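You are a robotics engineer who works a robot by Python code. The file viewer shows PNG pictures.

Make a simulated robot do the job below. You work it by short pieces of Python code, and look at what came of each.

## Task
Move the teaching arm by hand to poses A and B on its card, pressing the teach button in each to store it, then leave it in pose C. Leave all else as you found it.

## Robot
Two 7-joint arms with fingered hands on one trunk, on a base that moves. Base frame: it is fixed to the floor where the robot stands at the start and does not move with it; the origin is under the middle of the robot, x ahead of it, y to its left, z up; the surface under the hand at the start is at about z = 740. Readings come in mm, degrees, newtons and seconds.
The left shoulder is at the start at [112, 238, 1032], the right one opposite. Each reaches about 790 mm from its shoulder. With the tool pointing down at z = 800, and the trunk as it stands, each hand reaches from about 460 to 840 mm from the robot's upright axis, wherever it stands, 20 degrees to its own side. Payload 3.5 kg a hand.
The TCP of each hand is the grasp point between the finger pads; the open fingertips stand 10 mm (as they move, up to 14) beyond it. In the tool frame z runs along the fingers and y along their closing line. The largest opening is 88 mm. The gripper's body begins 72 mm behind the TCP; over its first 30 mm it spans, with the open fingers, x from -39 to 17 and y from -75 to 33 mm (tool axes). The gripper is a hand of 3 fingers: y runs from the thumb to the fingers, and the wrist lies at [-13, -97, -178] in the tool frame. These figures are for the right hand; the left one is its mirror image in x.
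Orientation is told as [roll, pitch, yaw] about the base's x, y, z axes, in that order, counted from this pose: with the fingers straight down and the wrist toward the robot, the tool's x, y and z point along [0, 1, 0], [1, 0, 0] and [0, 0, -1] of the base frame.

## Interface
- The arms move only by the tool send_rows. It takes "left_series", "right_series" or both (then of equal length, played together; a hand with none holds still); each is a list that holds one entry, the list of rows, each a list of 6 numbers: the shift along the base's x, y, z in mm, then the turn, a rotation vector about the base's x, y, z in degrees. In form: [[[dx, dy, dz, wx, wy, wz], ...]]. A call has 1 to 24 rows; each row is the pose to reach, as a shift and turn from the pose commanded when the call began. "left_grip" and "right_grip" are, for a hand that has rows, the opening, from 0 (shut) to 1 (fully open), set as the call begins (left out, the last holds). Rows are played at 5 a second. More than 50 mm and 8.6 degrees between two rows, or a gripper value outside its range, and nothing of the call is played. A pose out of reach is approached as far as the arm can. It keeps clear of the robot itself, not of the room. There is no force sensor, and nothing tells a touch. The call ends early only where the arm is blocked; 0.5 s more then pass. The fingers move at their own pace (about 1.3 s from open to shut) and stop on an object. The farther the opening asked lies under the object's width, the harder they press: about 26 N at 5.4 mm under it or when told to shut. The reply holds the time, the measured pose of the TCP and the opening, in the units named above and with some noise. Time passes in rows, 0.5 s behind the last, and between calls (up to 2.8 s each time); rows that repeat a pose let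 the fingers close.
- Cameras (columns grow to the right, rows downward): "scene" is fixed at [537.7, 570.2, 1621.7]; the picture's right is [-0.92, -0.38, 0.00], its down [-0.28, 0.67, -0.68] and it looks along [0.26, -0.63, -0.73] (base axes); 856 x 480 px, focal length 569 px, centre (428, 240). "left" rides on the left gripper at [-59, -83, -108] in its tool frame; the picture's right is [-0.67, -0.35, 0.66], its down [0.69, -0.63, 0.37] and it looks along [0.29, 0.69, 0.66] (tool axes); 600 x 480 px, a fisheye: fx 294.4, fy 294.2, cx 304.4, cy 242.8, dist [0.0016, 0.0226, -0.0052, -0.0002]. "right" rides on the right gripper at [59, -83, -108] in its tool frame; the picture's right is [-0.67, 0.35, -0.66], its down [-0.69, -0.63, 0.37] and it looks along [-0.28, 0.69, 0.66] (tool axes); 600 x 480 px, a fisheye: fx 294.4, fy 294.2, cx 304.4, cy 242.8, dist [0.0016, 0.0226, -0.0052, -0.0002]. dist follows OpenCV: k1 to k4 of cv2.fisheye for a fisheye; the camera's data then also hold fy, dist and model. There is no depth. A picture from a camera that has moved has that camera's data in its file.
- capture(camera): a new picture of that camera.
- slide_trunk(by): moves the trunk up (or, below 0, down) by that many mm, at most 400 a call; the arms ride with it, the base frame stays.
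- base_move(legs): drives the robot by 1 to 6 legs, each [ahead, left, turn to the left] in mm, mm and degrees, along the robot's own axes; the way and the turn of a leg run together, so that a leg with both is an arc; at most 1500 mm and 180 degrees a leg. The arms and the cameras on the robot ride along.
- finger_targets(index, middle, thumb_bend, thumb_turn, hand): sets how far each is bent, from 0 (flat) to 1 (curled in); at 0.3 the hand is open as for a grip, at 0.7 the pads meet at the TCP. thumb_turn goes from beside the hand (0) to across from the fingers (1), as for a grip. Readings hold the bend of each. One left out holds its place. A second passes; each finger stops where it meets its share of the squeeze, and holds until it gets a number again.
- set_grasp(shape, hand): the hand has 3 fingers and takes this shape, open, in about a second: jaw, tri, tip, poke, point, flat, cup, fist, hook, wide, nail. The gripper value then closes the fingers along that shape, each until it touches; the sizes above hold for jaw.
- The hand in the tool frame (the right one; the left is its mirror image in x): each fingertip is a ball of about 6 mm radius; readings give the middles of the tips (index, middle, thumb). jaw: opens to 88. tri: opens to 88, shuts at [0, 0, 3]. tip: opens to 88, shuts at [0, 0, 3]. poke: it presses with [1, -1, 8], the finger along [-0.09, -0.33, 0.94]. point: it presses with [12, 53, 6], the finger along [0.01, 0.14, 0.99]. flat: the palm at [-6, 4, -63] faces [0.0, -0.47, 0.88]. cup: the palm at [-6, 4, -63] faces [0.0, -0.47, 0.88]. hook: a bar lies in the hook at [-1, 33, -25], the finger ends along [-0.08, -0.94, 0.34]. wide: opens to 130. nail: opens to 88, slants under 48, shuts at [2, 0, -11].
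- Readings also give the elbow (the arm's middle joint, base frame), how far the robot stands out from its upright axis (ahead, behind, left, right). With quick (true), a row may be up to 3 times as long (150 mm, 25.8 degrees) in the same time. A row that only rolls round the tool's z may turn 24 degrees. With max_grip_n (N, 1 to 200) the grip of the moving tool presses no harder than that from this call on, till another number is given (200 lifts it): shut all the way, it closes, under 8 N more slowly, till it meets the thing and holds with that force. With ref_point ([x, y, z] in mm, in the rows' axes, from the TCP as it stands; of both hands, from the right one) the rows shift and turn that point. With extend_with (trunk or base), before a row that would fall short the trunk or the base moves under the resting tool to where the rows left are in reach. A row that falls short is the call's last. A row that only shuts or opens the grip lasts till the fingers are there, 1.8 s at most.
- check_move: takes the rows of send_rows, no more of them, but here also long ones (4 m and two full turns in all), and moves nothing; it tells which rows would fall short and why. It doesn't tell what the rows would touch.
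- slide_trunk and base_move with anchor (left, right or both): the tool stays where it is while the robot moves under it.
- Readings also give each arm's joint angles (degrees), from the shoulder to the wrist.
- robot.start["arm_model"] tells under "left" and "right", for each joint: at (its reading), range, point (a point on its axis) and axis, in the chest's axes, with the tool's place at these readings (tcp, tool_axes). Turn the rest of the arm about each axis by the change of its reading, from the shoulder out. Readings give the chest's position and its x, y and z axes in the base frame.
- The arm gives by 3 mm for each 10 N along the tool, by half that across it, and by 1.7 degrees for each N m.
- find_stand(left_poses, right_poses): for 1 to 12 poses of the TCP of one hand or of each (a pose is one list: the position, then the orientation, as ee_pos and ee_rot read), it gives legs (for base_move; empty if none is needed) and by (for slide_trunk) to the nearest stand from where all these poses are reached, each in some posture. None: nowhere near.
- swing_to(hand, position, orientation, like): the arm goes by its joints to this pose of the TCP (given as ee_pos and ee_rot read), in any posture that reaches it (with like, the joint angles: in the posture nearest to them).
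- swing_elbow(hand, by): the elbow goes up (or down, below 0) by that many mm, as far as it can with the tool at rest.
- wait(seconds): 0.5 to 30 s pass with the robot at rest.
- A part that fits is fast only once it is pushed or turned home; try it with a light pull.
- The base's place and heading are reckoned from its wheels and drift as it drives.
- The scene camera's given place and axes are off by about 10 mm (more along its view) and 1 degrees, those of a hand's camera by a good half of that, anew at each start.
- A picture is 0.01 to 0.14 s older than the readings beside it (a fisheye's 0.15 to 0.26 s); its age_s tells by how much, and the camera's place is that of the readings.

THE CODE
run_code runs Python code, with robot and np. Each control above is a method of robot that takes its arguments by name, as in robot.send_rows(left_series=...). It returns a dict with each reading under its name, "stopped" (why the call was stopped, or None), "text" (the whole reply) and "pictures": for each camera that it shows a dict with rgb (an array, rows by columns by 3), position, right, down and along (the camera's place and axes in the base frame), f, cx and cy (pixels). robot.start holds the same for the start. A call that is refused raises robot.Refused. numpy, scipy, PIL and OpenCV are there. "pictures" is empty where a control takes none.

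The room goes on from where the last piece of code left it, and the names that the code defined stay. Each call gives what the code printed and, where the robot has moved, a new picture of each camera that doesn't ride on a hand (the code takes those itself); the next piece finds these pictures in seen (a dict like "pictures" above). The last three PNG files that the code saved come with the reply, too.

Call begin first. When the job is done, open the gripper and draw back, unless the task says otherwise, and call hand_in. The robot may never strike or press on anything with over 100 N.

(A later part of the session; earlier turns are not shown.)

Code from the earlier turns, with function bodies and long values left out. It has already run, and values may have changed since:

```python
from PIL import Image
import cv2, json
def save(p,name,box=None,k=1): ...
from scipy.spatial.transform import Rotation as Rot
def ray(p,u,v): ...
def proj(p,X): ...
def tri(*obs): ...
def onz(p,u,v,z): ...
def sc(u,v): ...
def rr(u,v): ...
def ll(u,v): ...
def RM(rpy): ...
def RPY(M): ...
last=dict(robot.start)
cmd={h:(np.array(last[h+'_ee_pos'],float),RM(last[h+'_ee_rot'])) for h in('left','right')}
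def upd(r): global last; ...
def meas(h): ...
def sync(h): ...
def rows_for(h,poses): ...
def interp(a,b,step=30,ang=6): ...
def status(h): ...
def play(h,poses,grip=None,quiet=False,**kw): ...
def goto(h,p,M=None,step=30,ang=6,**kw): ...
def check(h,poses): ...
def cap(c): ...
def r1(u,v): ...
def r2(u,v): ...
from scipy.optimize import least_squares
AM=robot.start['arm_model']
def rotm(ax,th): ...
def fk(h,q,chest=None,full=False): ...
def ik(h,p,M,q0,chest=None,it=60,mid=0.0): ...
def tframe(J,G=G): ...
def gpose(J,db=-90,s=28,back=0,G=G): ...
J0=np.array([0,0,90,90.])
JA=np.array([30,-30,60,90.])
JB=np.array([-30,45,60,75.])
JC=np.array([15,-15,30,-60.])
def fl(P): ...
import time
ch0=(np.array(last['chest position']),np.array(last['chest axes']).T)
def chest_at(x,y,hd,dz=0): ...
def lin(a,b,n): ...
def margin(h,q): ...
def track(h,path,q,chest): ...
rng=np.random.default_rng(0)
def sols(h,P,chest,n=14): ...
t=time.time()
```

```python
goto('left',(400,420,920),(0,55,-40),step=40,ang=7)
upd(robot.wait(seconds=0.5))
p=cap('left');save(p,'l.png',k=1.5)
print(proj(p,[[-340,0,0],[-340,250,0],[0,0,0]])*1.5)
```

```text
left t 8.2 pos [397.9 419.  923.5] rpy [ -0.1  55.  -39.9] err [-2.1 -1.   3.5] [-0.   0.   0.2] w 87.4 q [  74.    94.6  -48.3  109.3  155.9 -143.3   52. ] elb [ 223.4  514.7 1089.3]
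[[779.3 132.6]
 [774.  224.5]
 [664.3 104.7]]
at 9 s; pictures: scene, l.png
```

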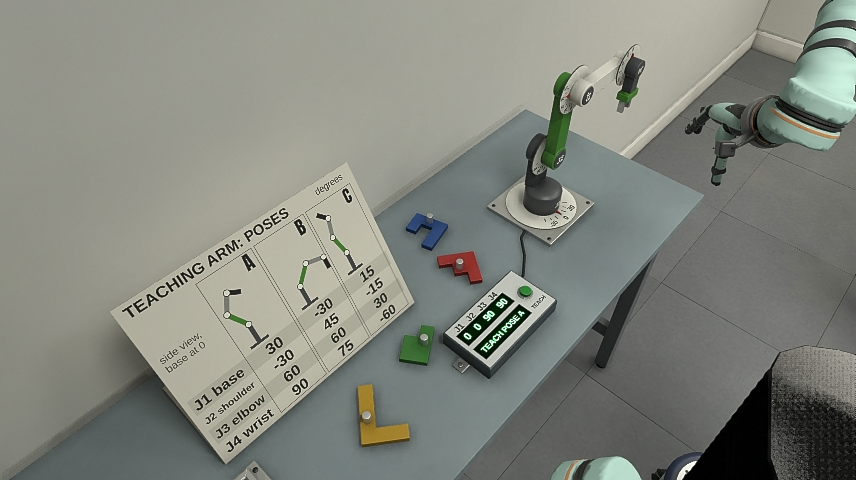

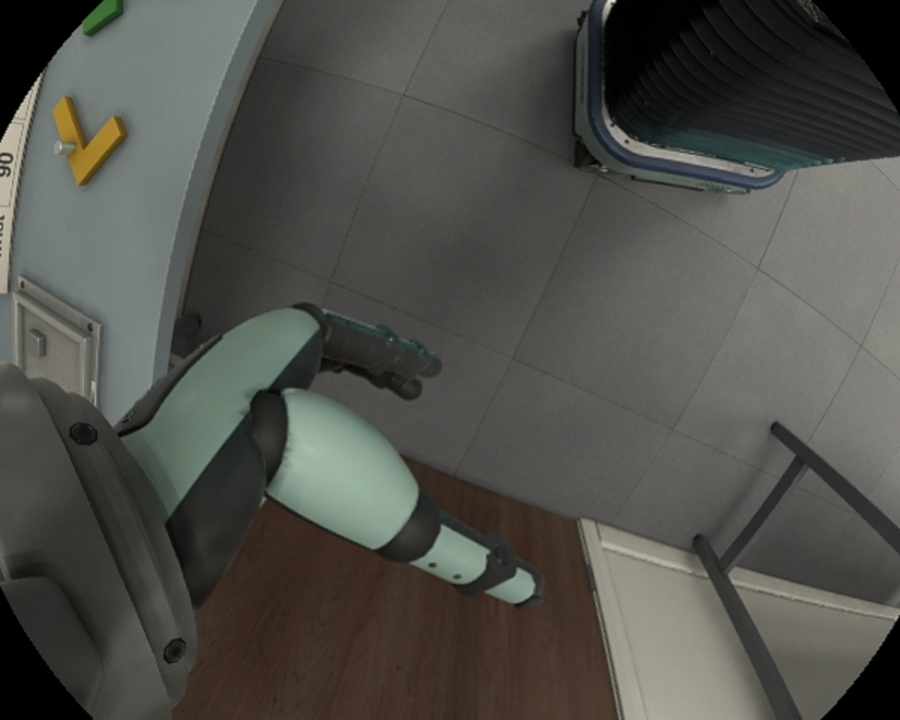

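```python
goto('left',(520,260,920),(0,0,0),step=40,ang=7)
r=upd(robot.base_move(legs=[[-100,0,0],[0,0,-20]]));print(r['text'])
sync('left');sync('right')
```

```text
left t 11.9 pos [518.6 259.  922.5] rpy [-0.1  0.1 -0.1] err [-1.4 -1.   2.5] [-0.1  0.1 -0.1] w 87.4 q [ 69.5  84.9 -36.8 127.3  96.6 -96.   90.1] elb [ 253.8  503.2 1055.4]
time: 14.4
left_ee_pos: [480.7, 64.1, 921.3]
left_ee_rot: [-0.1, 0.3, -20.3]
left_grip_width: 87.4
left_shape: jaw
left_bend: [0.3, 0.3, 0.3, 0.97]
left_fingertips: [[-5.1, 49.0, 1.5], [9.3, 50.1, 2.4], [0.1, -49.5, 1.4]]
left_joint angles: [69.5, 84.8, -36.8, 127.2, 96.6, -96.0, 90.1]
left_elbow: [317.0, 386.6, 1056.3]
right_ee_pos: [235.3, -333.6, 1081.1]
right_ee_rot: [-0.2, -10.2, -82.1]
right_grip_width: 87.5
right_shape: jaw
right_bend: [0.3, 0.3, 0.3, 0.97]
right_fingertips: [[4.9, 49.2, 1.5], [-8.9, 50.7, 2.8], [0.4, -50.1, 1.4]]
right_joint angles: [154.8, 65.9, -99.9, 123.6, -142.7, 155.6, -110.3]
right_elbow: [37.4, -441.8, 1273.7]
trunk travel left (down, up): [-126.0, 329.0]
robot x, y, heading: [-95.0, 2.4, -20.0]
stands out: [583.0, 265.0, 569.0, 436.0]
chest position: [-41.7, -19.3, 1039.8]
chest axes: [[0.9002, -0.3306, -0.2837], [0.3446, 0.9388, -0.0005], [0.2664, -0.0973, 0.9589]]
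at 14 s; pictures: scene
```

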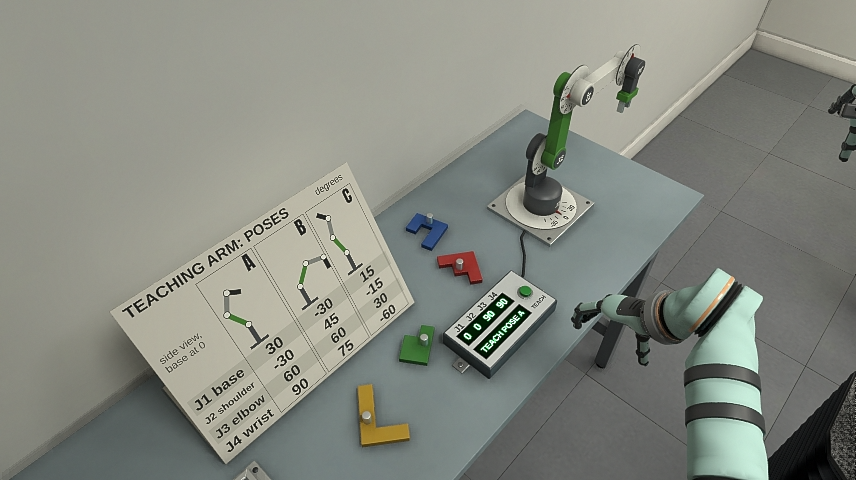

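```python
def hpose(p,psi,beta,pitch=0):
    ps=np.radians(psi);a=np.array([np.cos(ps),np.sin(ps),0]);e=np.array([np.sin(ps),-np.cos(ps),0])
    y=np.sin(np.radians(beta))*e+np.cos(np.radians(beta))*np.array([0,0,1.])
    M=np.c_[np.cross(y,a),y,a]
    M=rotm(e,np.radians(-pitch))@M
    return np.array(p,float),M
q,e=ik('right',*gpose(J0),[86,36,-54,74,130,107,-42],mid=0.15);print(q,e)
stage=hpose((280,-600,1050),-50,90)
Q,w=track('right',interp(gpose(J0),gpose(J0,back=120))+interp(gpose(J0,back=120),stage),q,None)
print(Q.round(),w)
print(fk('right',Q[-1],None,True)[2])
```

```text
[ 84.2  34.9 -50.5  74.1 127.2 106.2 -44.2] 0.00035714397984081084
[[ 81.  37. -48.  84. 122. 114. -51.]
 [ 77.  38. -46.  93. 116. 121. -58.]
 [ 73.  39. -44. 101. 109. 128. -65.]
 [ 69.  38. -40. 108. 102. 134. -74.]
 [ 65.  36. -34. 110.  97. 133. -79.]
 [ 60.  34. -28. 113.  93. 132. -83.]
 [ 57.  31. -21. 114.  90. 129. -87.]
 [ 54.  29. -16. 116.  88. 125. -89.]
 [ 52.  27. -11. 117.  87. 122. -91.]
 [ 50.  25.  -6. 118.  86. 119. -92.]
 [ 49.  23.  -1. 119.  86. 116. -93.]
 [ 48.  23.   3. 119.  86. 113. -94.]
 [ 47.  22.   7. 119.  86. 111. -94.]] 0.0006872455514388666
[[ -69.  -192.7 1030.2]
 [ -76.6 -259.7 1032.1]
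 [ -40.4 -300.3  960. ]
 [  68.3 -400.7  807. ]
 [ 138.  -410.5  872.1]
 [ 239.9 -401.5 1037.4]
 [ 242.9 -456.4 1037.4]]
at 14 s; pictures: none, as the robot has not moved
```

```python
qs,e=ik('right',*stage,[55,45,-25,115,95,125,-80],mid=0.05);print(qs,e)
try:
    r=upd(robot.swing_to(hand='right',position=fl(stage)[:3],orientation=fl(stage)[3:],like=[float(x) for x in qs]));print(r['text'])
    sync('right')
    p=cap('right');save(p,'r.png',k=1.5)
except robot.Refused as ex: print('refused',ex)
```

```text
[ 47.5  44.5  -7.2 119.2  82.9 140.5 -97.5] 7.031048158337508e-05
time: 20.2
left_ee_pos: [480.4, 64.1, 921.6]
left_ee_rot: [-0.1, 0.0, -20.2]
left_grip_width: 87.4
left_shape: jaw
left_bend: [0.3, 0.3, 0.3, 0.97]
left_fingertips: [[-5.1, 49.0, 1.5], [9.3, 50.1, 2.4], [0.1, -49.5, 1.4]]
left_joint angles: [69.9, 85.0, -36.6, 127.3, 97.1, -96.3, 90.2]
left_elbow: [313.9, 384.3, 1052.6]
right_ee_pos: [279.1, -600.8, 1050.7]
right_ee_rot: [90.3, 0.0, -139.8]
right_grip_width: 87.8
right_shape: jaw
right_bend: [0.3, 0.3, 0.3, 0.97]
right_fingertips: [[4.9, 49.2, 1.5], [-8.9, 50.7, 2.8], [0.4, -50.1, 1.4]]
right_joint angles: [-50.8, 137.0, 60.0, 113.8, 94.9, -153.3, -86.1]
right_elbow: [-3.7, -512.0, 1157.1]
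trunk travel left (down, up): [-126.0, 329.0]
robot x, y, heading: [-95.0, 2.4, -19.9]
stands out: [594.0, 265.0, 569.0, 525.0]
chest position: [-41.0, -18.9, 1037.0]
chest axes: [[0.8995, -0.3298, -0.2866], [0.3442, 0.9389, -0.0001], [0.2691, -0.0985, 0.9581]]
at 20 s; pictures: scene, r.png
```

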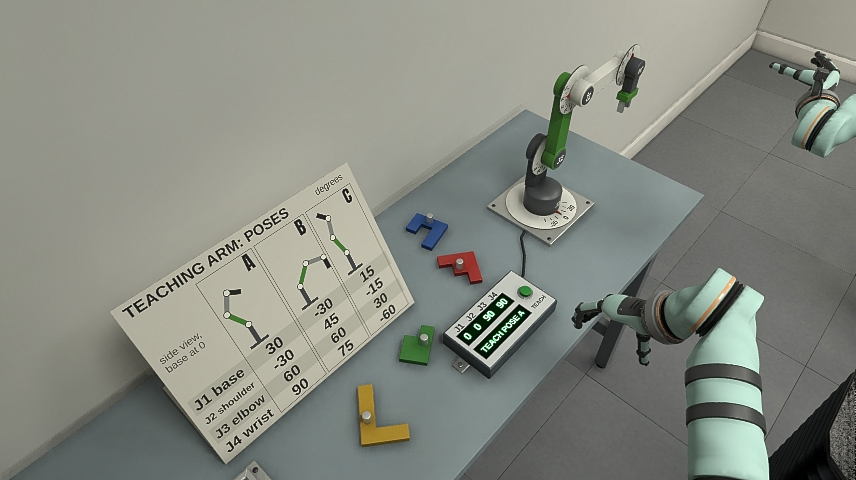

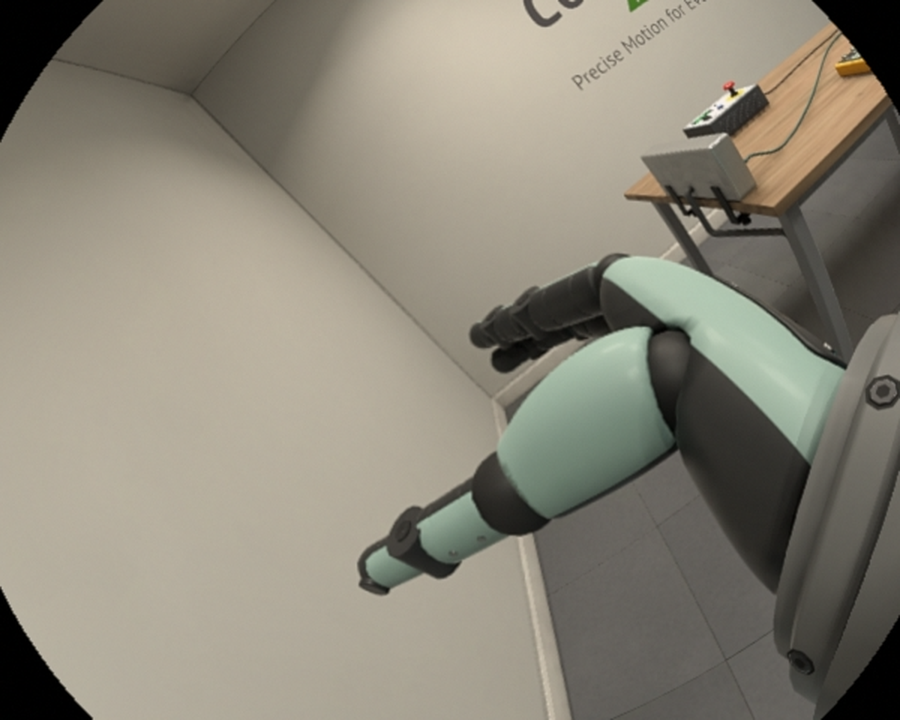

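```python
print(fk('right',last['right_joint angles'])[0])
pre=gpose(J0,back=120)
path=[pre,gpose(J0)]+[gpose(J) for J in lin(J0,JA,3)+lin(JA,JB,6)+lin(JB,JC,10)]
r=check('right',path);print(r['text']);print(r.keys())
Q,w=track('right',interp(cmd['right'],pre)+path,last['right_joint angles'],None);print(Q.round(),w)
```

```text
[ 275.3 -596.7 1053.2]
right hand would fall short: row 1, 2, 3, 4, 5, 6, 7, 8, 9, 10, 11, 12, 13, 14, 15, 16, 17, 18, 19, 20, 21 (row 1: joint 1, 2 at its end (1 is at the shoulder); short by 150.0 mm and 17.0 degrees; another posture of the arm reaches the last pose; with extend_with the robot looks for a place from which the rows are in reach)
right fingertips at the last pose, as now bent (base frame): [[615.0, -290.0, 1153.0], [617.0, -280.0, 1162.0], [609.0, -356.0, 1227.0]]
dict_keys(['stopped', 'text', 'right hand would fall short', 'right fingertips at the last pose, as now bent (base frame)', 'pictures'])
[[ -45.  143.   52.  113.   92. -144.  -89.]
 [ -41.  144.   47.  113.   91. -138.  -89.]] 0.18212380138055326
at 20 s; pictures: scene
```

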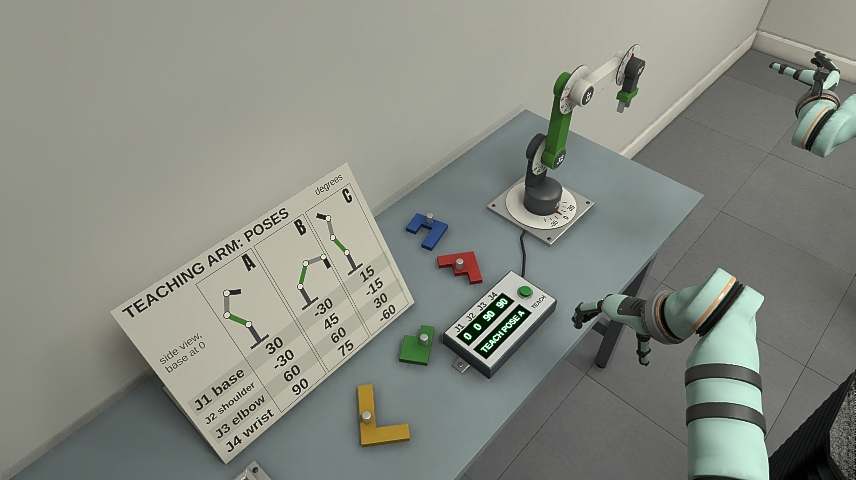

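```python
q0=np.array(last['right_joint angles']);
qT=np.array([55,60,-20,100,85,120,-80.])
for i in range(11):
    q=q0+(qT-q0)*i/10
    p,M,P,A=fk('right',q,None,True)
    print(q.round(),'tcp',p,'z',M[:,2].round(2),'wrist',P[6],'elb',P[3])
```

```text
[ -51.  137.   60.  114.   95. -153.  -86.] tcp [ 275.3 -596.7 1053.2] z [ 0.6 -0.8  0. ] wrist [ 237.9 -453.3 1039.5] elb [  -2.6 -508.4 1157.9]
[ -40.  129.   52.  112.   94. -126.  -85.] tcp [ 236.3 -641.5 1023.4] z [ 0.6 -0.8 -0.1] wrist [ 215.4 -497.3 1053.9] elb [ -46.2 -517.1 1167.2]
[-30. 122.  44. 111.  93. -99. -85.] tcp [ 229.8 -656.5  990.4] z [ 0.5 -0.8 -0.2] wrist [ 198.1 -529.8 1061.8] elb [ -87.3 -525.3 1161.4]
[-19. 114.  36. 110.  92. -71. -84.] tcp [ 254.6 -650.   976.2] z [ 0.6 -0.8 -0.2] wrist [ 188.6 -552.6 1067.4] elb [-121.2 -533.5 1141.6]
[ -8. 106.  28. 108.  91. -44. -84.] tcp [ 294.2 -633.5  995.2] z [ 0.7 -0.7 -0.2] wrist [ 185.7 -568.4 1073.6] elb [-144.  -541.4 1110.6]
[  2.  98.  20. 107.  90. -17. -83.] tcp [ 326.1 -619.  1045.7] z [ 0.8 -0.6 -0. ] wrist [ 186.9 -579.5 1080.5] elb [-152.4 -548.6 1072.3]
[ 13.  91.  12. 106.  89.  11. -82.] tcp [ 334.8 -615.4 1110.1] z [ 0.8 -0.6  0.1] wrist [ 190.8 -586.8 1085.1] elb [-144.8 -554.  1031.3]
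[ 23.  83.   4. 104.  88.  38. -82.] tcp [ 319.8 -625.4 1163.6] z [ 0.7 -0.6  0.3] wrist [ 199.2 -589.3 1084.2] elb [-121.4 -556.2  992.5]
[ 34.  75.  -4. 103.  87.  65. -81.] tcp [ 295.9 -644.  1186. ] z [ 0.6 -0.7  0.4] wrist [ 215.7 -583.4 1076.3] elb [ -83.7 -553.7  960.4]
[ 44.  68. -12. 101.  86.  93. -81.] tcp [ 284.7 -658.4 1171.5] z [ 0.6 -0.7  0.4] wrist [ 243.5 -564.2 1063.9] elb [ -35.  -545.1  938.8]
[ 55.  60. -20. 100.  85. 120. -80.] tcp [ 302.1 -652.1 1129.4] z [ 0.5 -0.8  0.3] wrist [ 282.2 -526.3 1052.3] elb [  20.3 -529.   930.2]
at 20 s; pictures: none, as the robot has not moved
```

```python
def swingq(h,q):
    p,M=fk(h,q);U,_,V=np.linalg.svd(M);M=U@V
    try:
        r=upd(robot.swing_to(hand=h,position=[float(x) for x in p],orientation=[float(x) for x in RPY(M)],like=[float(x) for x in q]))
        cmd[h]=(p,M);print(r['stopped']);status(h);return np.abs(np.array(last[h+'_joint angles'])-q).max()<30
    except robot.Refused as ex: print('refused',ex);return False
if swingq('right',q0+(qT-q0)*0.3): swingq('right',qT)
```

```text
None
right t 21.9 pos [ 254.  -649.9  976.2] rpy [-25.3  76.9 101.2] err [-0.6  0.1  0. ] [-0.1 -0.1 -0.1] w 87.8 q [-25.1 112.6  42.9 110.7  91.2 -73.  -83.2] elb [-126.1 -536.3 1138. ]
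refused it found no way there; nothing moved
at 22 s; pictures: scene
```

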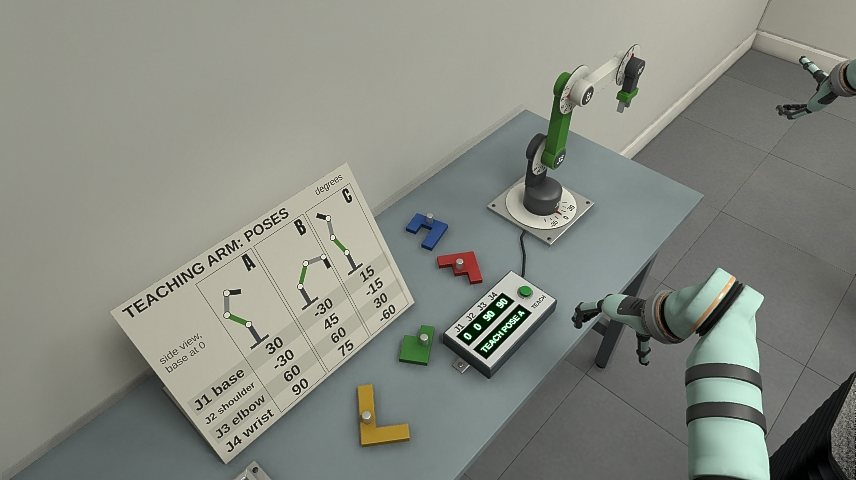

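```python
def segd(p,a,b):
    t=np.clip((p-a)@(b-a)/((b-a)@(b-a)),0,1);return np.linalg.norm(p-a-t*(b-a))
def closest(p1,a1,p2,a2):
    t=np.linalg.lstsq(np.c_[a1,-a2],p2-p1,rcond=None)[0];return p1+t[0]*a1,p2+t[1]*a2
def camclear(q,h='right'):
    p,M,P,A=fk(h,q,None,True)
    c=p+M@np.array([59 if h=='right' else -59,-83,-108])
    w1,w2=closest(P[4],A[4],P[5],A[5])
    return min(segd(c,P[4],w1),segd(c,w2,P[5]),segd(c,P[4],P[5]))
p,M,P,A=fk('right',q0,None,True)
print([ (M.T@(x-p)).round() for x in P[4:]],(M.T@A[4:].T).T.round(2))
print('angles',np.degrees(np.arccos(A[4]@A[5])),np.degrees(np.arccos(A[6]@A[5])))
print(closest(P[4],A[4],P[5],A[5]),closest(P[5],A[5],P[6],A[6]),P[3:])
print('j7:',list(range(-170,171,20)))
for j6 in range(-160,161,20):
    print(j6,[int(camclear([50,50,0,100,90,j6,j7])) for j7 in range(-170,171,20)])
```

```text
[array([  74.,   75., -205.]), array([ -13.,  -97., -178.]), array([ -13.,  -64., -134.])] [[-0.4 -0.9  0.1]
 [-0.1 -0.4  0.9]
 [-0.   0.6  0.8]]
angles 59.98977840675265 59.99196562236857
(array([ 234.1, -399.9, 1042.6]), array([ 234.1, -399.8, 1042.7])) (array([ 234.1, -399.8, 1042.7]), array([ 234.1, -399.8, 1042.6])) [[  -3.9 -509.7 1160.6]
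 [  84.1 -489.2 1128.2]
 [ 234.  -399.8 1042.7]
 [ 237.1 -454.7 1043. ]]
j7: [-170, -150, -130, -110, -90, -70, -50, -30, -10, 10, 30, 50, 70, 90, 110, 130, 150, 170]
-160 [100, 100, 100, 100, 97, 88, 72, 51, 29, 23, 42, 64, 83, 95, 100, 100, 100, 100]
-140 [100, 100, 100, 100, 93, 80, 62, 43, 35, 47, 67, 84, 96, 100, 100, 100, 100, 100]
-120 [100, 100, 100, 99, 91, 78, 63, 54, 58, 71, 86, 97, 100, 100, 100, 100, 100, 100]
-100 [100, 100, 100, 99, 93, 83, 75, 73, 79, 89, 98, 100, 100, 100, 100, 100, 100, 100]
-80 [100, 100, 100, 100, 97, 92, 89, 89, 94, 99, 100, 100, 100, 100, 100, 100, 100, 100]
-60 [100, 100, 100, 100, 100, 99, 98, 99, 100, 100, 100, 100, 100, 100, 100, 100, 100, 100]
-40 [100, 100, 100, 100, 100, 100, 100, 100, 100, 100, 100, 100, 100, 100, 100, 100, 100, 100]
-20 [100, 100, 100, 100, 100, 100, 100, 100, 100, 100, 100, 100, 100, 100, 100, 100, 100, 100]
0 [100, 100, 100, 100, 100, 100, 100, 100, 100, 100, 100, 100, 100, 100, 100, 100, 100, 100]
20 [100, 100, 100, 100, 100, 100, 100, 100, 100, 100, 100, 100, 100, 100, 100, 100, 100, 100]
40 [100, 100, 100, 100, 100, 100, 100, 100, 100, 100, 100, 100, 100, 100, 100, 100, 100, 100]
60 [100, 100, 100, 100, 100, 100, 100, 100, 100, 100, 100, 100, 99, 98, 99, 100, 100, 100]
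80 [100, 100, 100, 100, 100, 100, 100, 100, 100, 100, 100, 96, 91, 88, 91, 96, 100, 100]
100 [100, 100, 100, 100, 100, 100, 100, 100, 100, 99, 92, 82, 74, 73, 80, 90, 98, 100]
120 [100, 100, 100, 100, 100, 100, 100, 100, 99, 90, 77, 62, 53, 59, 73, 87, 97, 100]
140 [100, 100, 100, 100, 100, 100, 100, 98, 89, 73, 54, 37, 38, 55, 74, 90, 98, 100]
160 [100, 100, 100, 100, 100, 100, 97, 87, 71, 50, 28, 24, 43, 66, 83, 95, 100, 100]
at 22 s; pictures: none, as the robot has not moved
```

```python
for f in (0.5,0.65,0.8,0.9,1.0):
    print(f,(q0+(qT-q0)*f).round())
    if not swingq('right',q0+(qT-q0)*f): break
```

```text
0.5 [  2.  98.  20. 107.  90. -17. -83.]
None
right t 23.4 pos [ 324.2 -620.7 1049.5] rpy [-87.7  15.7  51.1] err [-1.  -0.3 -0.1] [-0.2  0.2  0. ] w 87.8 q [ -3.3  99.3  25.1 107.4  89.9 -15.9 -82.8] elb [-156.8 -550.1 1079. ]
0.65 [ 18.  87.   8. 105.  88.  24. -82.]
refused it found no way there; nothing moved
at 23 s; pictures: scene
```

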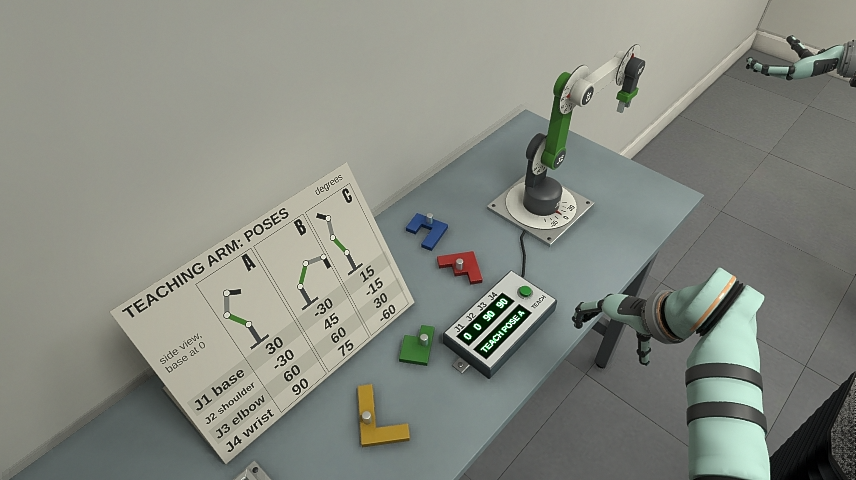

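```python
pre=gpose(J0,90,back=120)
path=[pre,gpose(J0,90)]+[gpose(J,90) for J in lin(J0,JA,3)+lin(JA,JB,6)+lin(JB,JC,10)]
r=check('right',path);print(r['text'])
Q,w=track('right',interp(cmd['right'],pre)+path,last['right_joint angles'],None);print(Q.round(),w)
```

```text
every row is in reach
right fingertips at the last pose, as now bent (base frame): [[609.0, -353.0, 1230.0], [609.0, -364.0, 1221.0], [614.0, -287.0, 1157.0]]
[[   3.  105.   14.  108.   77.   -7.  -69.]
 [  24.  102.   -5.  111.   66.   -9.  -58.]
 [  33.   96.  -11.  113.   65.  -14.  -58.]
 [  38.   91.  -13.  113.   64.  -18.  -57.]
 [  42.   85.  -15.  114.   63.  -20.  -57.]
 [  46.   80.  -17.  114.   61.  -22.  -56.]
 [  49.   75.  -19.  114.   59.  -24.  -56.]
 [  51.   70.  -21.  113.   58.  -24.  -56.]
 [  53.   66.  -23.  112.   56.  -25.  -57.]
 [  53.   66.  -23.  112.   56.  -24.  -57.]
 [  99.   67.  -84.   80.   71.   12.  -68.]
 [ 126.   58. -122.   63.   32.   31.  -33.]
 [ 131.   49. -128.   48.    7.   47.  -27.]
 [ 134.   44. -125.   44.  -12.   54.  -32.]
 [ 132.   49. -121.   48.  -14.   46.  -19.]
 [ 130.   58. -118.   60.  -13.   31.   -5.]
 [ 128.   67. -116.   76.   -9.   12.    8.]
 [ 121.   76. -110.   93.   -2.  -11.   15.]
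 [ 105.   79.  -96.  107.   -0.  -38.   27.]
 [  90.   75.  -88.  116.    0.  -68.   43.]
 [ 107.   80.  -97.  114.   20.  -50.    9.]
 [ 124.   78. -109.  106.   50.  -44.  -32.]
 [ 133.   71. -113.   96.   77.  -51.  -68.]
 [ 134.   64. -109.   86.   90.  -66.  -91.]
 [ 134.   56. -105.   76.   91.  -80. -107.]
 [ 133.   48. -103.   69.   85.  -89. -121.]
 [ 132.   42. -103.   65.   75.  -93. -135.]
 [ 132.   38. -106.   65.   62.  -93. -146.]
 [ 133.   36. -111.   68.   49.  -90. -155.]
 [ 135.   35. -119.   72.   34.  -88. -160.]] 0.0008659643410344893
at 23 s; pictures: scene
```

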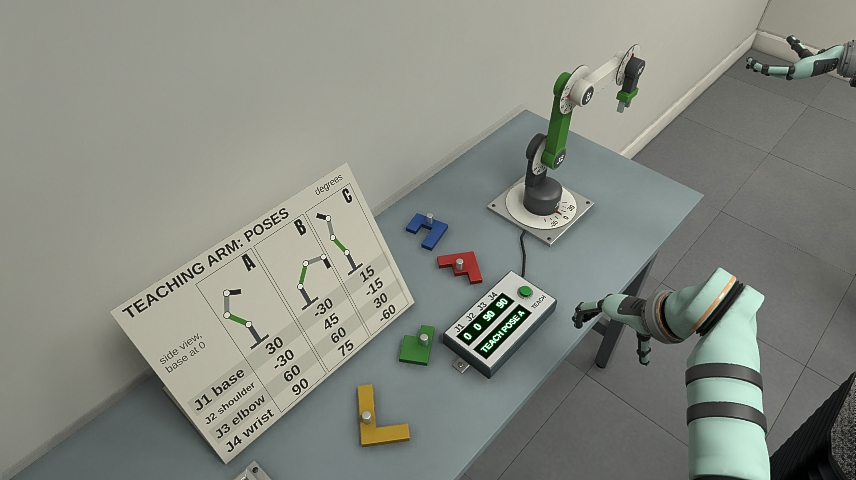

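```python
goto('right',*gpose(J0,90,back=130),step=25)
r=upd(robot.swing_elbow(hand='right',by=-60));status('right')
upd(robot.wait(seconds=0.5))
V=[cap('right')];save(V[0],'r.png',k=1.5)
```

```text
right t 26.5 pos [ 444.1 -410.4 1023.6] rpy [-90.1   0.2  70.1] err [-0.2  0.1 -0.4] [-0.2 -0.   0.1] w 87.8 q [ 51.2  67.  -20.7 115.3  54.2 -25.8 -53.9] elb [  -9.7 -545.1  949.9]
right t 27.3 pos [ 444.1 -410.4 1023.8] rpy [-90.    0.2  70.1] err [-0.2  0.1 -0.2] [-0.2  0.1  0.1] w 87.8 q [ 46.7  52.9  -7.6 115.   67.  -40.  -70.2] elb [   7.4 -513.9  890.3]
at 28 s; pictures: scene, r.png
```

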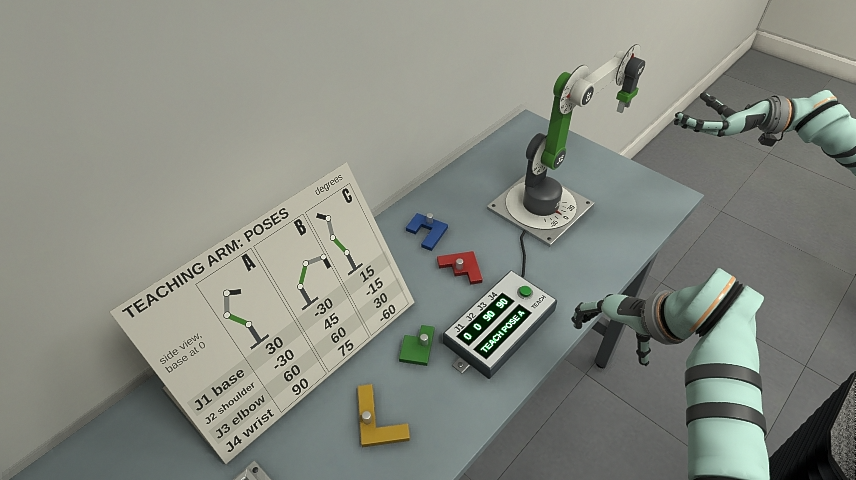

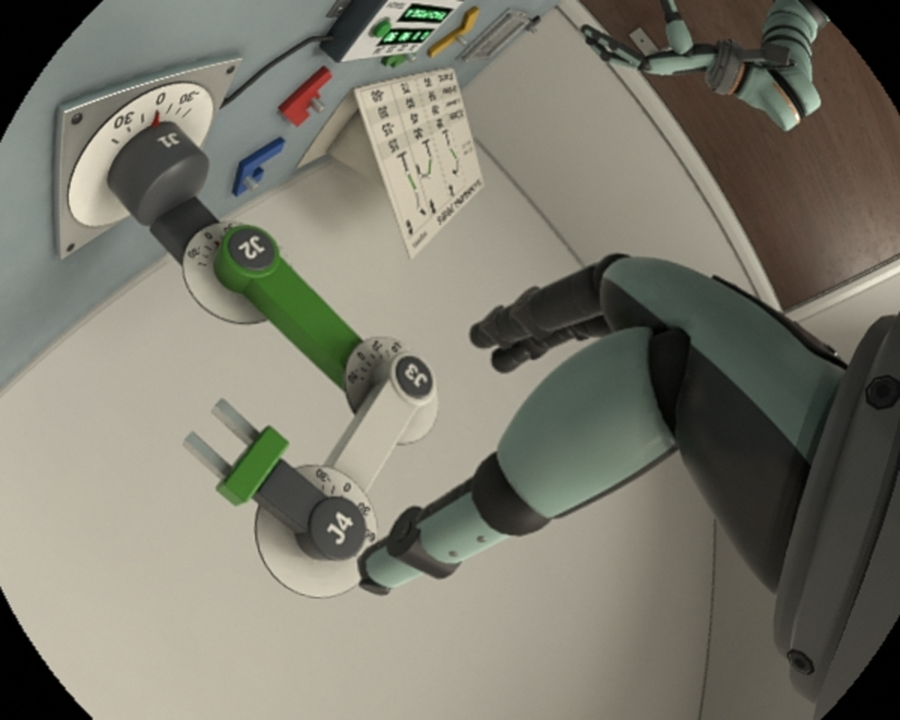

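```python
views=[hpose((440,-320,1060),-50,270),hpose((470,-300,1050),-45,205),hpose((420,-450,1090),-15,200),hpose((440,-330,980),-40,240)]
r=check('right',views);print(r['text'])
if 'every row' in r['text']:
  for P in views:
    if not goto('right',*P,step=25): break
    upd(robot.wait(seconds=0.6))
    V.append(cap('right'))
  for i in range(1,len(V)): save(V[i],f'v{i}.png',k=1.5)
  im=Image.new('RGB',(1800,720));im.paste(Image.open('v1.png'),(0,0));im.paste(Image.open('v2.png'),(900,0));im.save('m1.png')
  im=Image.new('RGB',(1800,720));im.paste(Image.open('v3.png'),(0,0));im.paste(Image.open('v4.png'),(900,0));im.save('m2.png')
```

```text
every row is in reach
right fingertips at the last pose, as now bent (base frame): [[467.0, -301.0, 951.0], [473.0, -295.0, 963.0], [413.0, -364.0, 1005.0]]
right t 29.4 pos [ 441.5 -319.6 1061. ] rpy [-90.    0.1  40.1] err [1.5 0.4 1. ] [-0.1  0.1  0.1] w 87.8 q [ 61.   18.1 -17.7 124.8  18.1 -94.3 -30.4] elb [ 136.4 -371.7  844.3]
right t 33.2 pos [ 470.6 -300.  1048.6] rpy [-89.7  64.9  45.5] err [ 0.6  0.  -1.4] [0.2 0.  0.2] w 87.8 q [  79.3   10.8  -18.6  104.2   56.4 -149.1  -50.8] elb [ 201.5 -323.7  915.8]
right t 36.2 pos [ 421.2 -449.9 1087.9] rpy [-90.1  70.   75. ] err [ 1.2  0.1 -2.1] [-0.  -0.   0.1] w 87.8 q [  70.    35.6    8.8  110.9   92.  -134.4  -94.7] elb [ 129.  -459.8  926.1]
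right t 38.9 pos [ 438.9 -328.7  981.6] rpy [-90.3  30.3  49.9] err [-1.1  1.3  1.6] [-0.4 -0.   0.1] w 87.8 q [  52.    11.6  -10.4  124.5   32.9 -101.3  -65.9] elb [ 105.7 -342.4  805.8]
at 39 s; pictures: scene, v4.png, m1.png, m2.png
```

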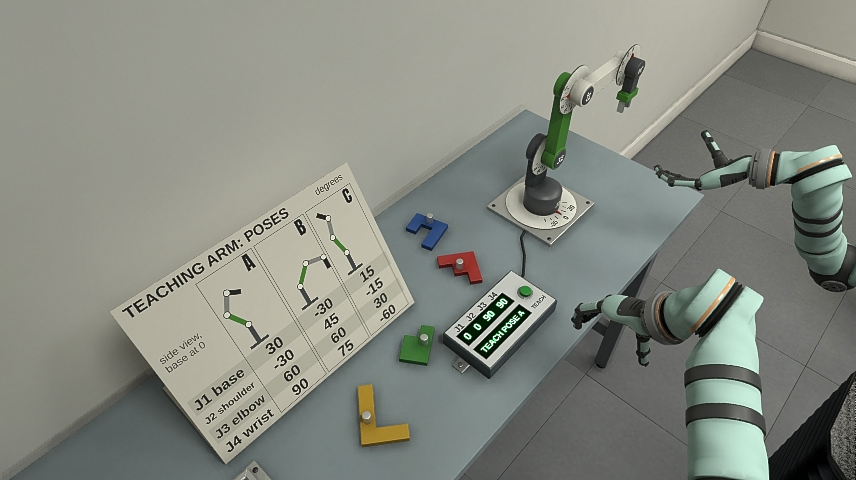

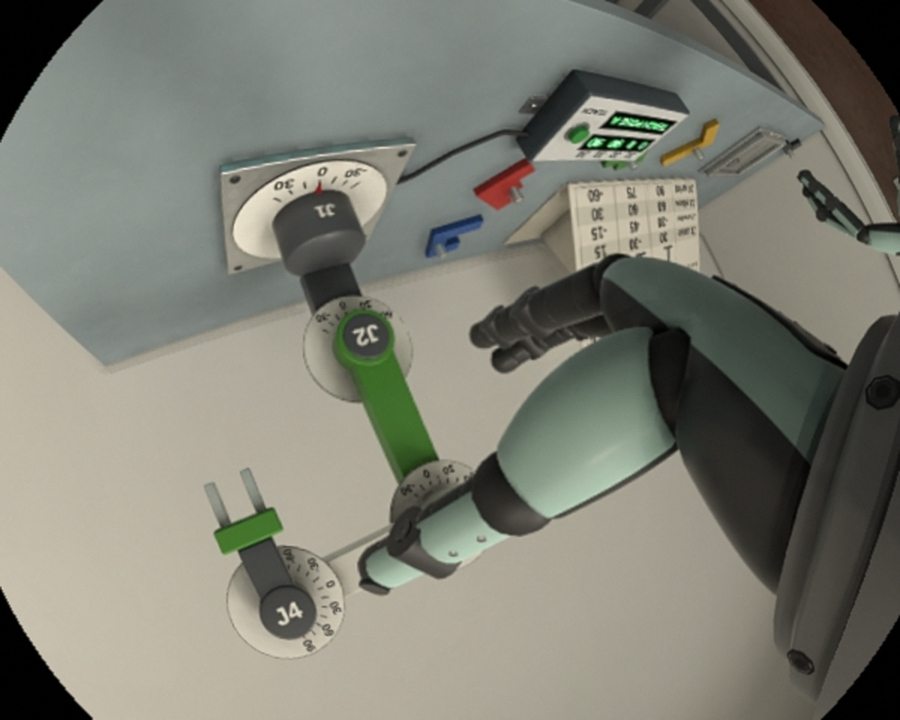

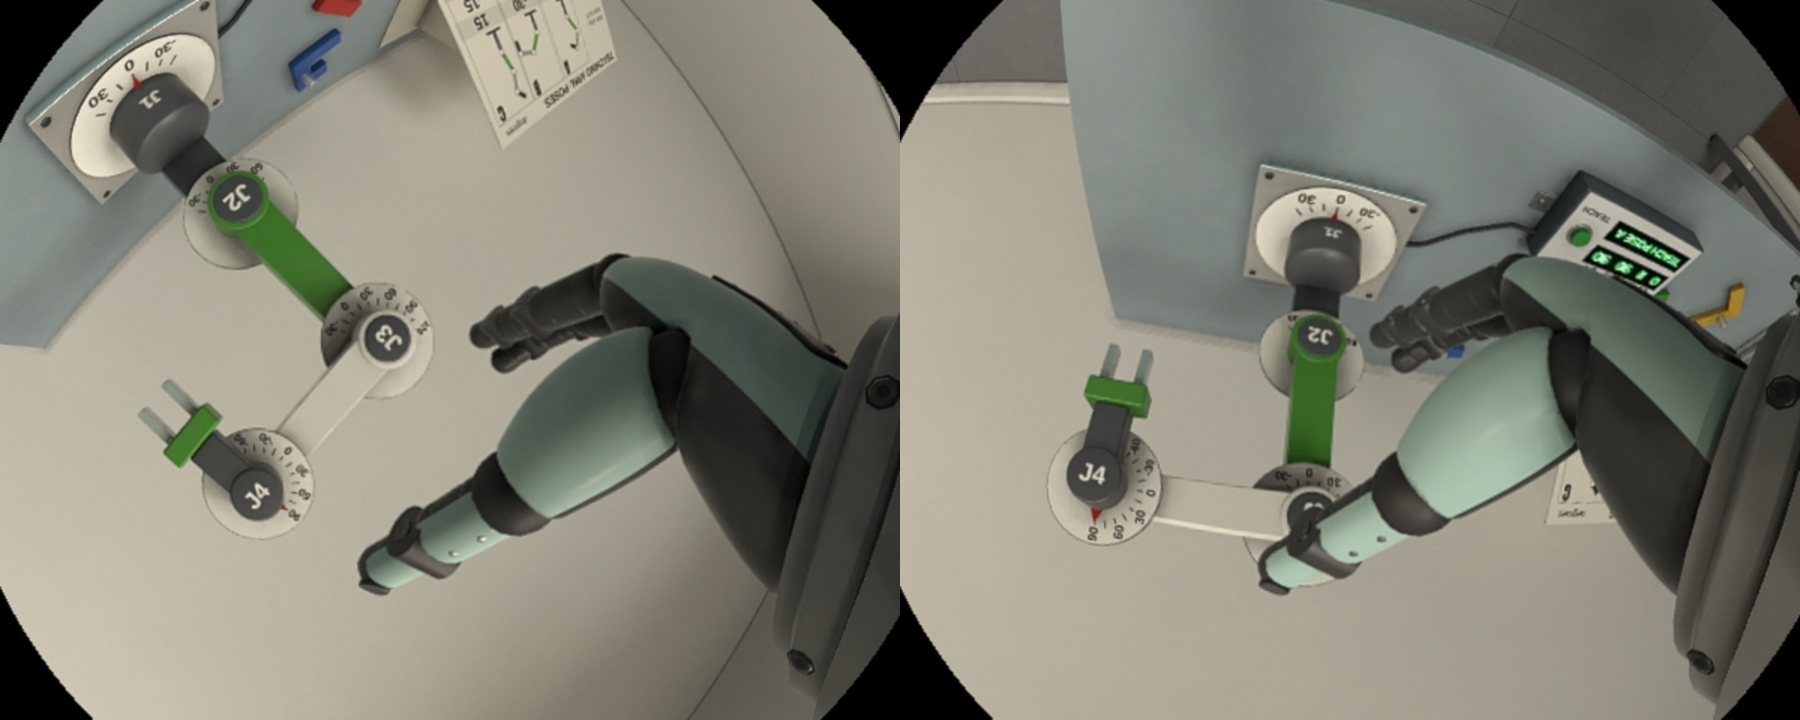

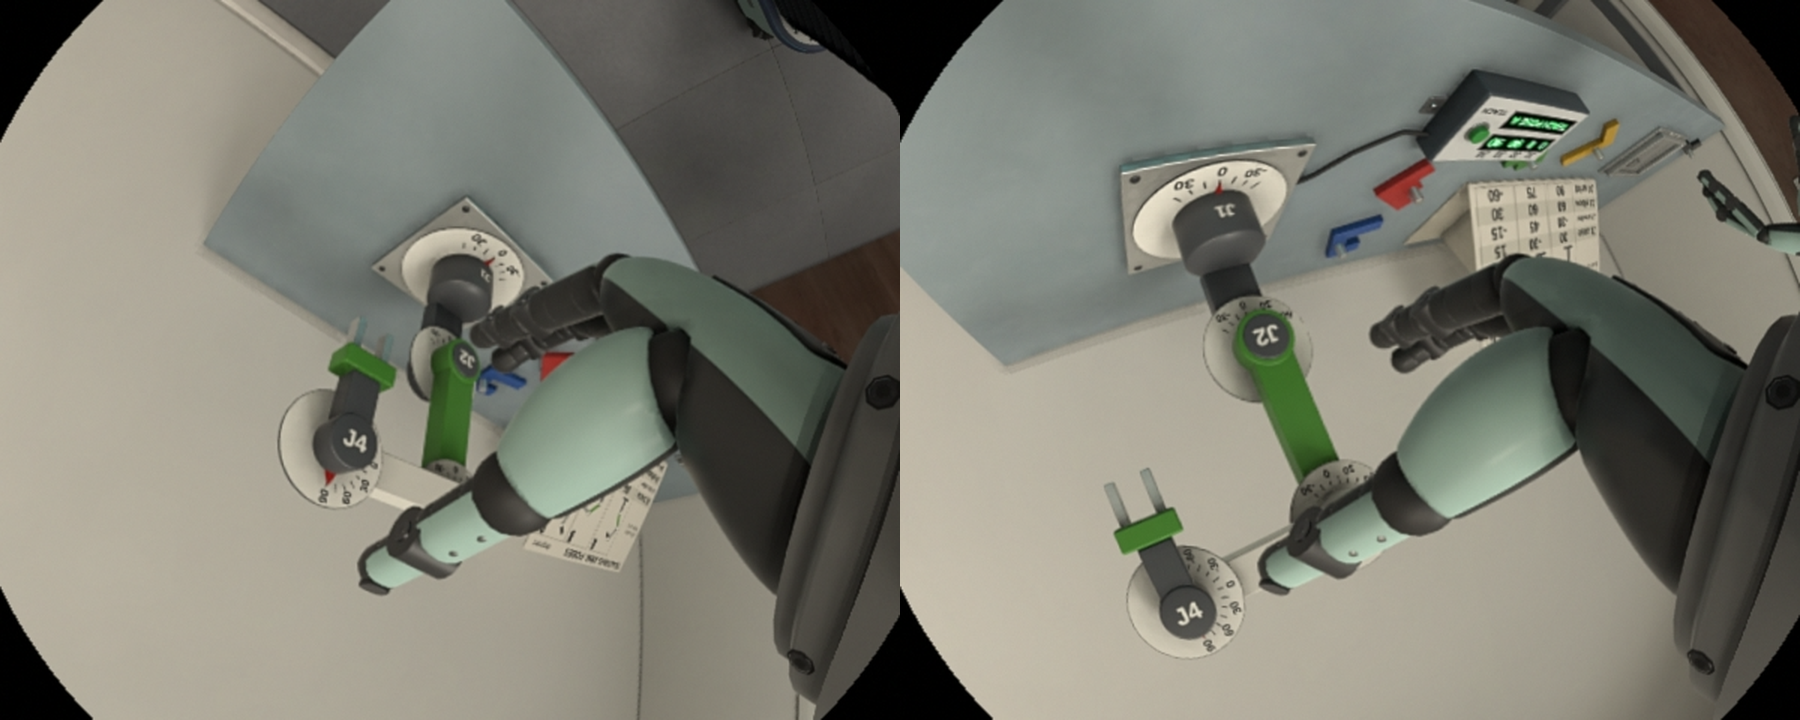

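```python
obs0={0:dict(J4=(340,528),J3=(414,378),J2=(253,248),nl=(232,68),nr=(77,118),fr=(71,247),bt=(382,28)),
1:dict(J4=(257,495),J3=(387,338),J2=(237,198),nr=(46,122),fr=(107,194),fl=(216,102)),
2:dict(J4=(192,473),J2=(419,336),nr=(369,176),nl=(513,210),fr=(353,272),fl=(470,295),bt=(680,237)),
3:dict(J4=(355,441),J2=(464,358),nr=(466,209),fr=(382,268),nl=(544,284)),
4:dict(J4=(289,613),J2=(367,335),nr=(235,180),nl=(402,154),fr=(238,268),bt=(577,134))}
def refine(p,u,v,kind,rad=None):
    g=p['rgb'].astype(float);Y=g.mean(2)
    yy,xx=np.mgrid[:Y.shape[0],:Y.shape[1]]
    for _ in range(3):
        if kind[0]=='J':
            r=rad or 11;m=(xx-u)**2+(yy-v)**2<r*r;lo,hi=np.percentile(Y[m],20),Y[m].max();w=np.clip(Y-(lo+0.25*(hi-lo)),0,None)*m
        elif kind=='bt':
            m=(xx-u)**2+(yy-v)**2<100;w=np.clip(g[...,1]-g[...,0]-25,0,None)*m
        else:
            m=(xx-u)**2+(yy-v)**2<3.6**2;lo,hi=Y[m].min(),np.percentile(Y[m],80);w=np.clip(hi-0.3*(hi-lo)-Y,0,None)*m
        u,v=(w*xx).sum()/w.sum(),(w*yy).sum()/w.sum()
    return u,v
OB=[];tiles=[]
for i,d in obs0.items():
    for k,(u,v) in d.items():
        u0,v0=(u+.5)/1.5-.5,(v+.5)/1.5-.5
        rad={'J4':12,'J3':10.5,'J2':10}.get(k)
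        if (i,k)==(3,'J2'): rad=7.5
        if (i,k)==(3,'J4'): rad=11
        uu,vv=refine(V[i],u0,v0,k,rad);OB.append((V[i],k,uu,vv))
        A=np.array([[6,0,120-6*uu],[0,6,120-6*vv]]);t=cv2.warpAffine(V[i]['rgb'],A,(240,240),flags=cv2.INTER_CUBIC)
        cv2.drawMarker(t,(120,120),(255,0,0),cv2.MARKER_CROSS,16,1);cv2.putText(t,f'{i}{k}',(2,16),0,0.6,(255,255,0),2);tiles.append(t)
while len(tiles)%8: tiles.append(np.zeros((240,240,3),np.uint8))
Image.fromarray(np.vstack([np.hstack(tiles[i:i+8]) for i in range(0,len(tiles),8)])).save('t.png')
def corr(p,x):
    q=dict(p);B=np.c_[p['right'],p['down'],p['along']]
    q['position']=p['position']+B@x[:3];B2=B@Rot.from_rotvec(np.radians(x[3:6])).as_matrix()
    q['right'],q['down'],q['along']=B2.T;return q
names=sorted({o[1] for o in OB})
X0={k:tri(*[(o[0],o[2],o[3]) for o in OB if o[1]==k])[0] for k in names}
def res(x):
    P=dict(zip(names,x[6:].reshape(-1,3)))
    r=[(proj(corr(p,x[:6]),P[k])-[u,v])/(0.6 if k!='bt' else 1.5) for p,k,u,v in OB]
    return np.r_[np.concatenate(r),x[:3]/4,x[3:6]/0.6]
sol=least_squares(res,np.r_[np.zeros(6),np.concatenate([X0[k] for k in names])])
np.set_printoptions(precision=2)
print(sol.x[:6],np.sqrt(np.mean(sol.fun**2)))
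cov=np.linalg.inv(sol.jac.T@sol.jac);sd=np.sqrt(np.diag(cov));print(sd[:6])
PT=dict(zip(names,sol.x[6:].reshape(-1,3)))
for i,k in enumerate(names): print(k,PT[k],X0[k],sd[6+3*i:9+3*i])
```

```text
[ 3.63  4.55 -2.35 -0.27 -0.2   0.29] 0.821956686090064
[1.12 1.28 1.41 0.19 0.13 0.16]
J2 [ 649.23 -344.59  887.72] [ 647.52 -345.09  882.75] [1.28 0.88 0.97]
J3 [ 617.06 -333.17 1048.34] [ 616.2  -330.56 1042.51] [1.84 0.95 0.84]
J4 [ 548.89 -456.73 1050.64] [ 550.12 -456.16 1045.13] [0.89 0.67 0.46]
bt [628.68 -80.87 784.23] [623.27 -85.93 780.61] [4.85 4.53 4.07]
fl [ 769.54 -308.04  746.3 ] [ 747.84 -307.84  755.19] [7.58 1.43 5.39]
fr [ 716.74 -448.52  745.73] [ 714.88 -448.57  742.37] [1.95 1.16 1.84]
nl [ 629.8  -254.14  746.48] [ 624.81 -257.22  744.78] [1.67 1.35 1.94]
nr [ 577.04 -396.07  745.97] [ 575.8  -397.18  742.8 ] [1.15 1.08 1.59]
at 39 s; pictures: t.png
```

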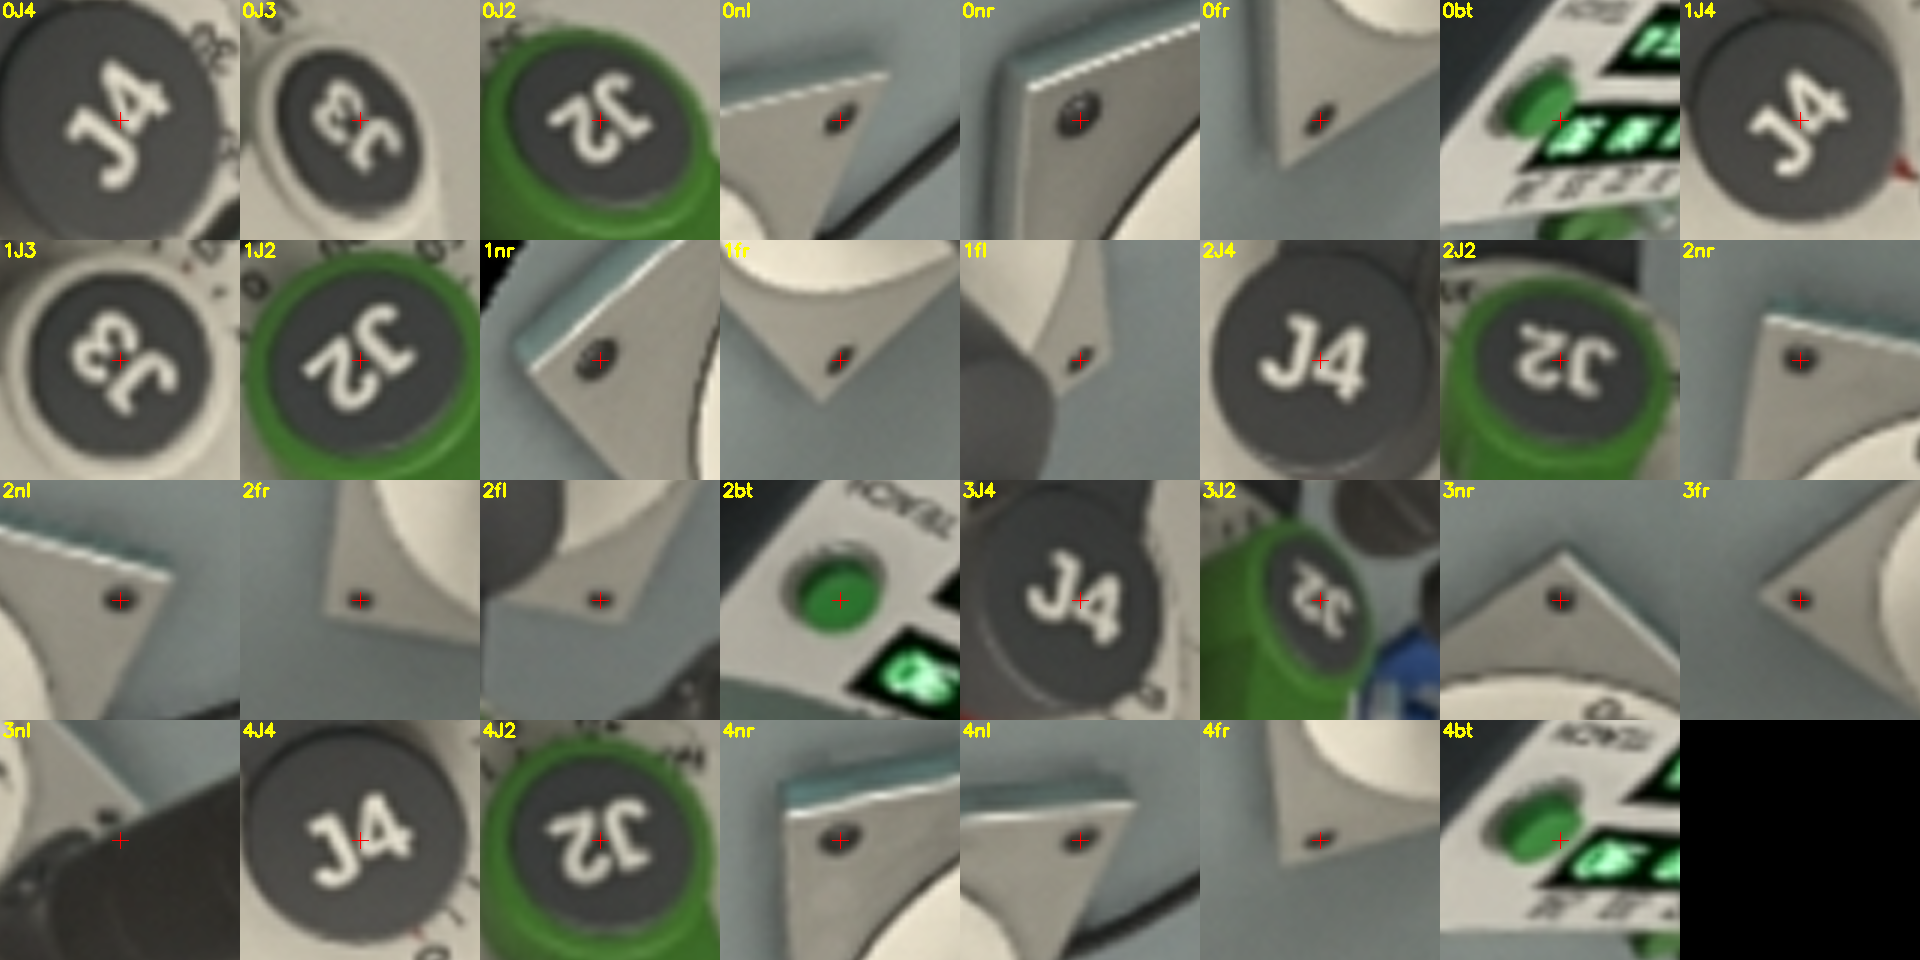

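```python
OB2=[]
for p,k,u,v in OB:
    if p is V[3] and k=='nl': u,v=u-2.1,v-3.7
    if p is V[0] and k=='bt': u,v=u-2.8,v-2.2
    if p is V[4] and k=='bt': u,v=u-4.2,v-1.3
    OB2.append((p,k,u,v))
Sx=cap('scene')
for k,(u,v) in dict(J4=(683,200),J3=(475,305),J2=(362,556),nl=(317,875),fl=(95,741),nr=(472,731)).items():
    _,a,b=sc(u,v);OB2.append((Sx,k,a,b))
OB2.append((Sx,'bt',525,290.3))
def res(x):
    P=dict(zip(names,x[12:].reshape(-1,3)))
    r=[(proj(corr(p,x[:6] if p['cam']=='right' else x[6:12]),P[k])-[u,v])/(0.5 if k!='bt' else 1.) for p,k,u,v in OB2]
    return np.r_[np.concatenate(r),x[:3]/4,x[3:6]/0.6,x[6:9]/12,x[9:12]/1.2]
sol=least_squares(res,np.r_[np.zeros(12),np.concatenate([PT[k] for k in names])])
print(sol.x[:12],np.sqrt(np.mean(sol.fun**2)))
CX={'right':sol.x[:6],'scene':sol.x[6:12],'left':np.zeros(6)}
PT=dict(zip(names,sol.x[12:].reshape(-1,3)))
for k in names: print(k,PT[k])
C=np.mean([PT[k] for k in('fl','fr','nl','nr')],0);print('C',C)
ev=(PT['nr']-PT['nl']+PT['fr']-PT['fl'])/2;av=(PT['fl']-PT['nl']+PT['fr']-PT['nr'])/2
print(np.linalg.norm(ev),np.linalg.norm(av),np.degrees(np.arctan2(ev[1],ev[0]))+90,np.degrees(np.arctan2(av[1],av[0])))
ps=np.radians(-20.5);a=np.array([np.cos(ps),np.sin(ps),0]);e=np.array([np.sin(ps),-np.cos(ps),0])
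for k in('J2','J3','J4'): print(k,(PT[k]-C)@a,(PT[k]-C)@e,PT[k][2])
def cc(p): return corr(p,CX[p['cam']])
save(V[0],'a.png',(100,240,320,420),5);save(V[3],'b.png',(160,190,340,360),5)
```

```text
[  2.95   3.13  -1.93  -0.63  -0.1    0.31  -2.97   8.72 -17.75  -0.4   -0.92   0.39] 0.6404258561700821
J2 [ 649.52 -344.64  888.67]
J3 [ 619.69 -333.39 1049.26]
J4 [ 548.81 -456.89 1050.48]
bt [634.04 -79.95 779.04]
fl [ 769.51 -308.18  748.95]
fr [ 717.02 -447.99  747.51]
nl [ 629.62 -255.34  747.83]
nr [ 577.68 -395.55  747.27]
C [ 673.46 -351.77  747.89]
149.4342393056815 149.2086591541389 -20.45464223508249 -20.656743207991692
J2 -24.914190529802145 1.7092153505856633 888.668837743554
J3 -56.796492425428845 1.6215500781460326 1049.25972229399
J4 -79.93746550111663 142.11689902043827 1050.4832027245757
at 39 s; pictures: a.png, b.png
```

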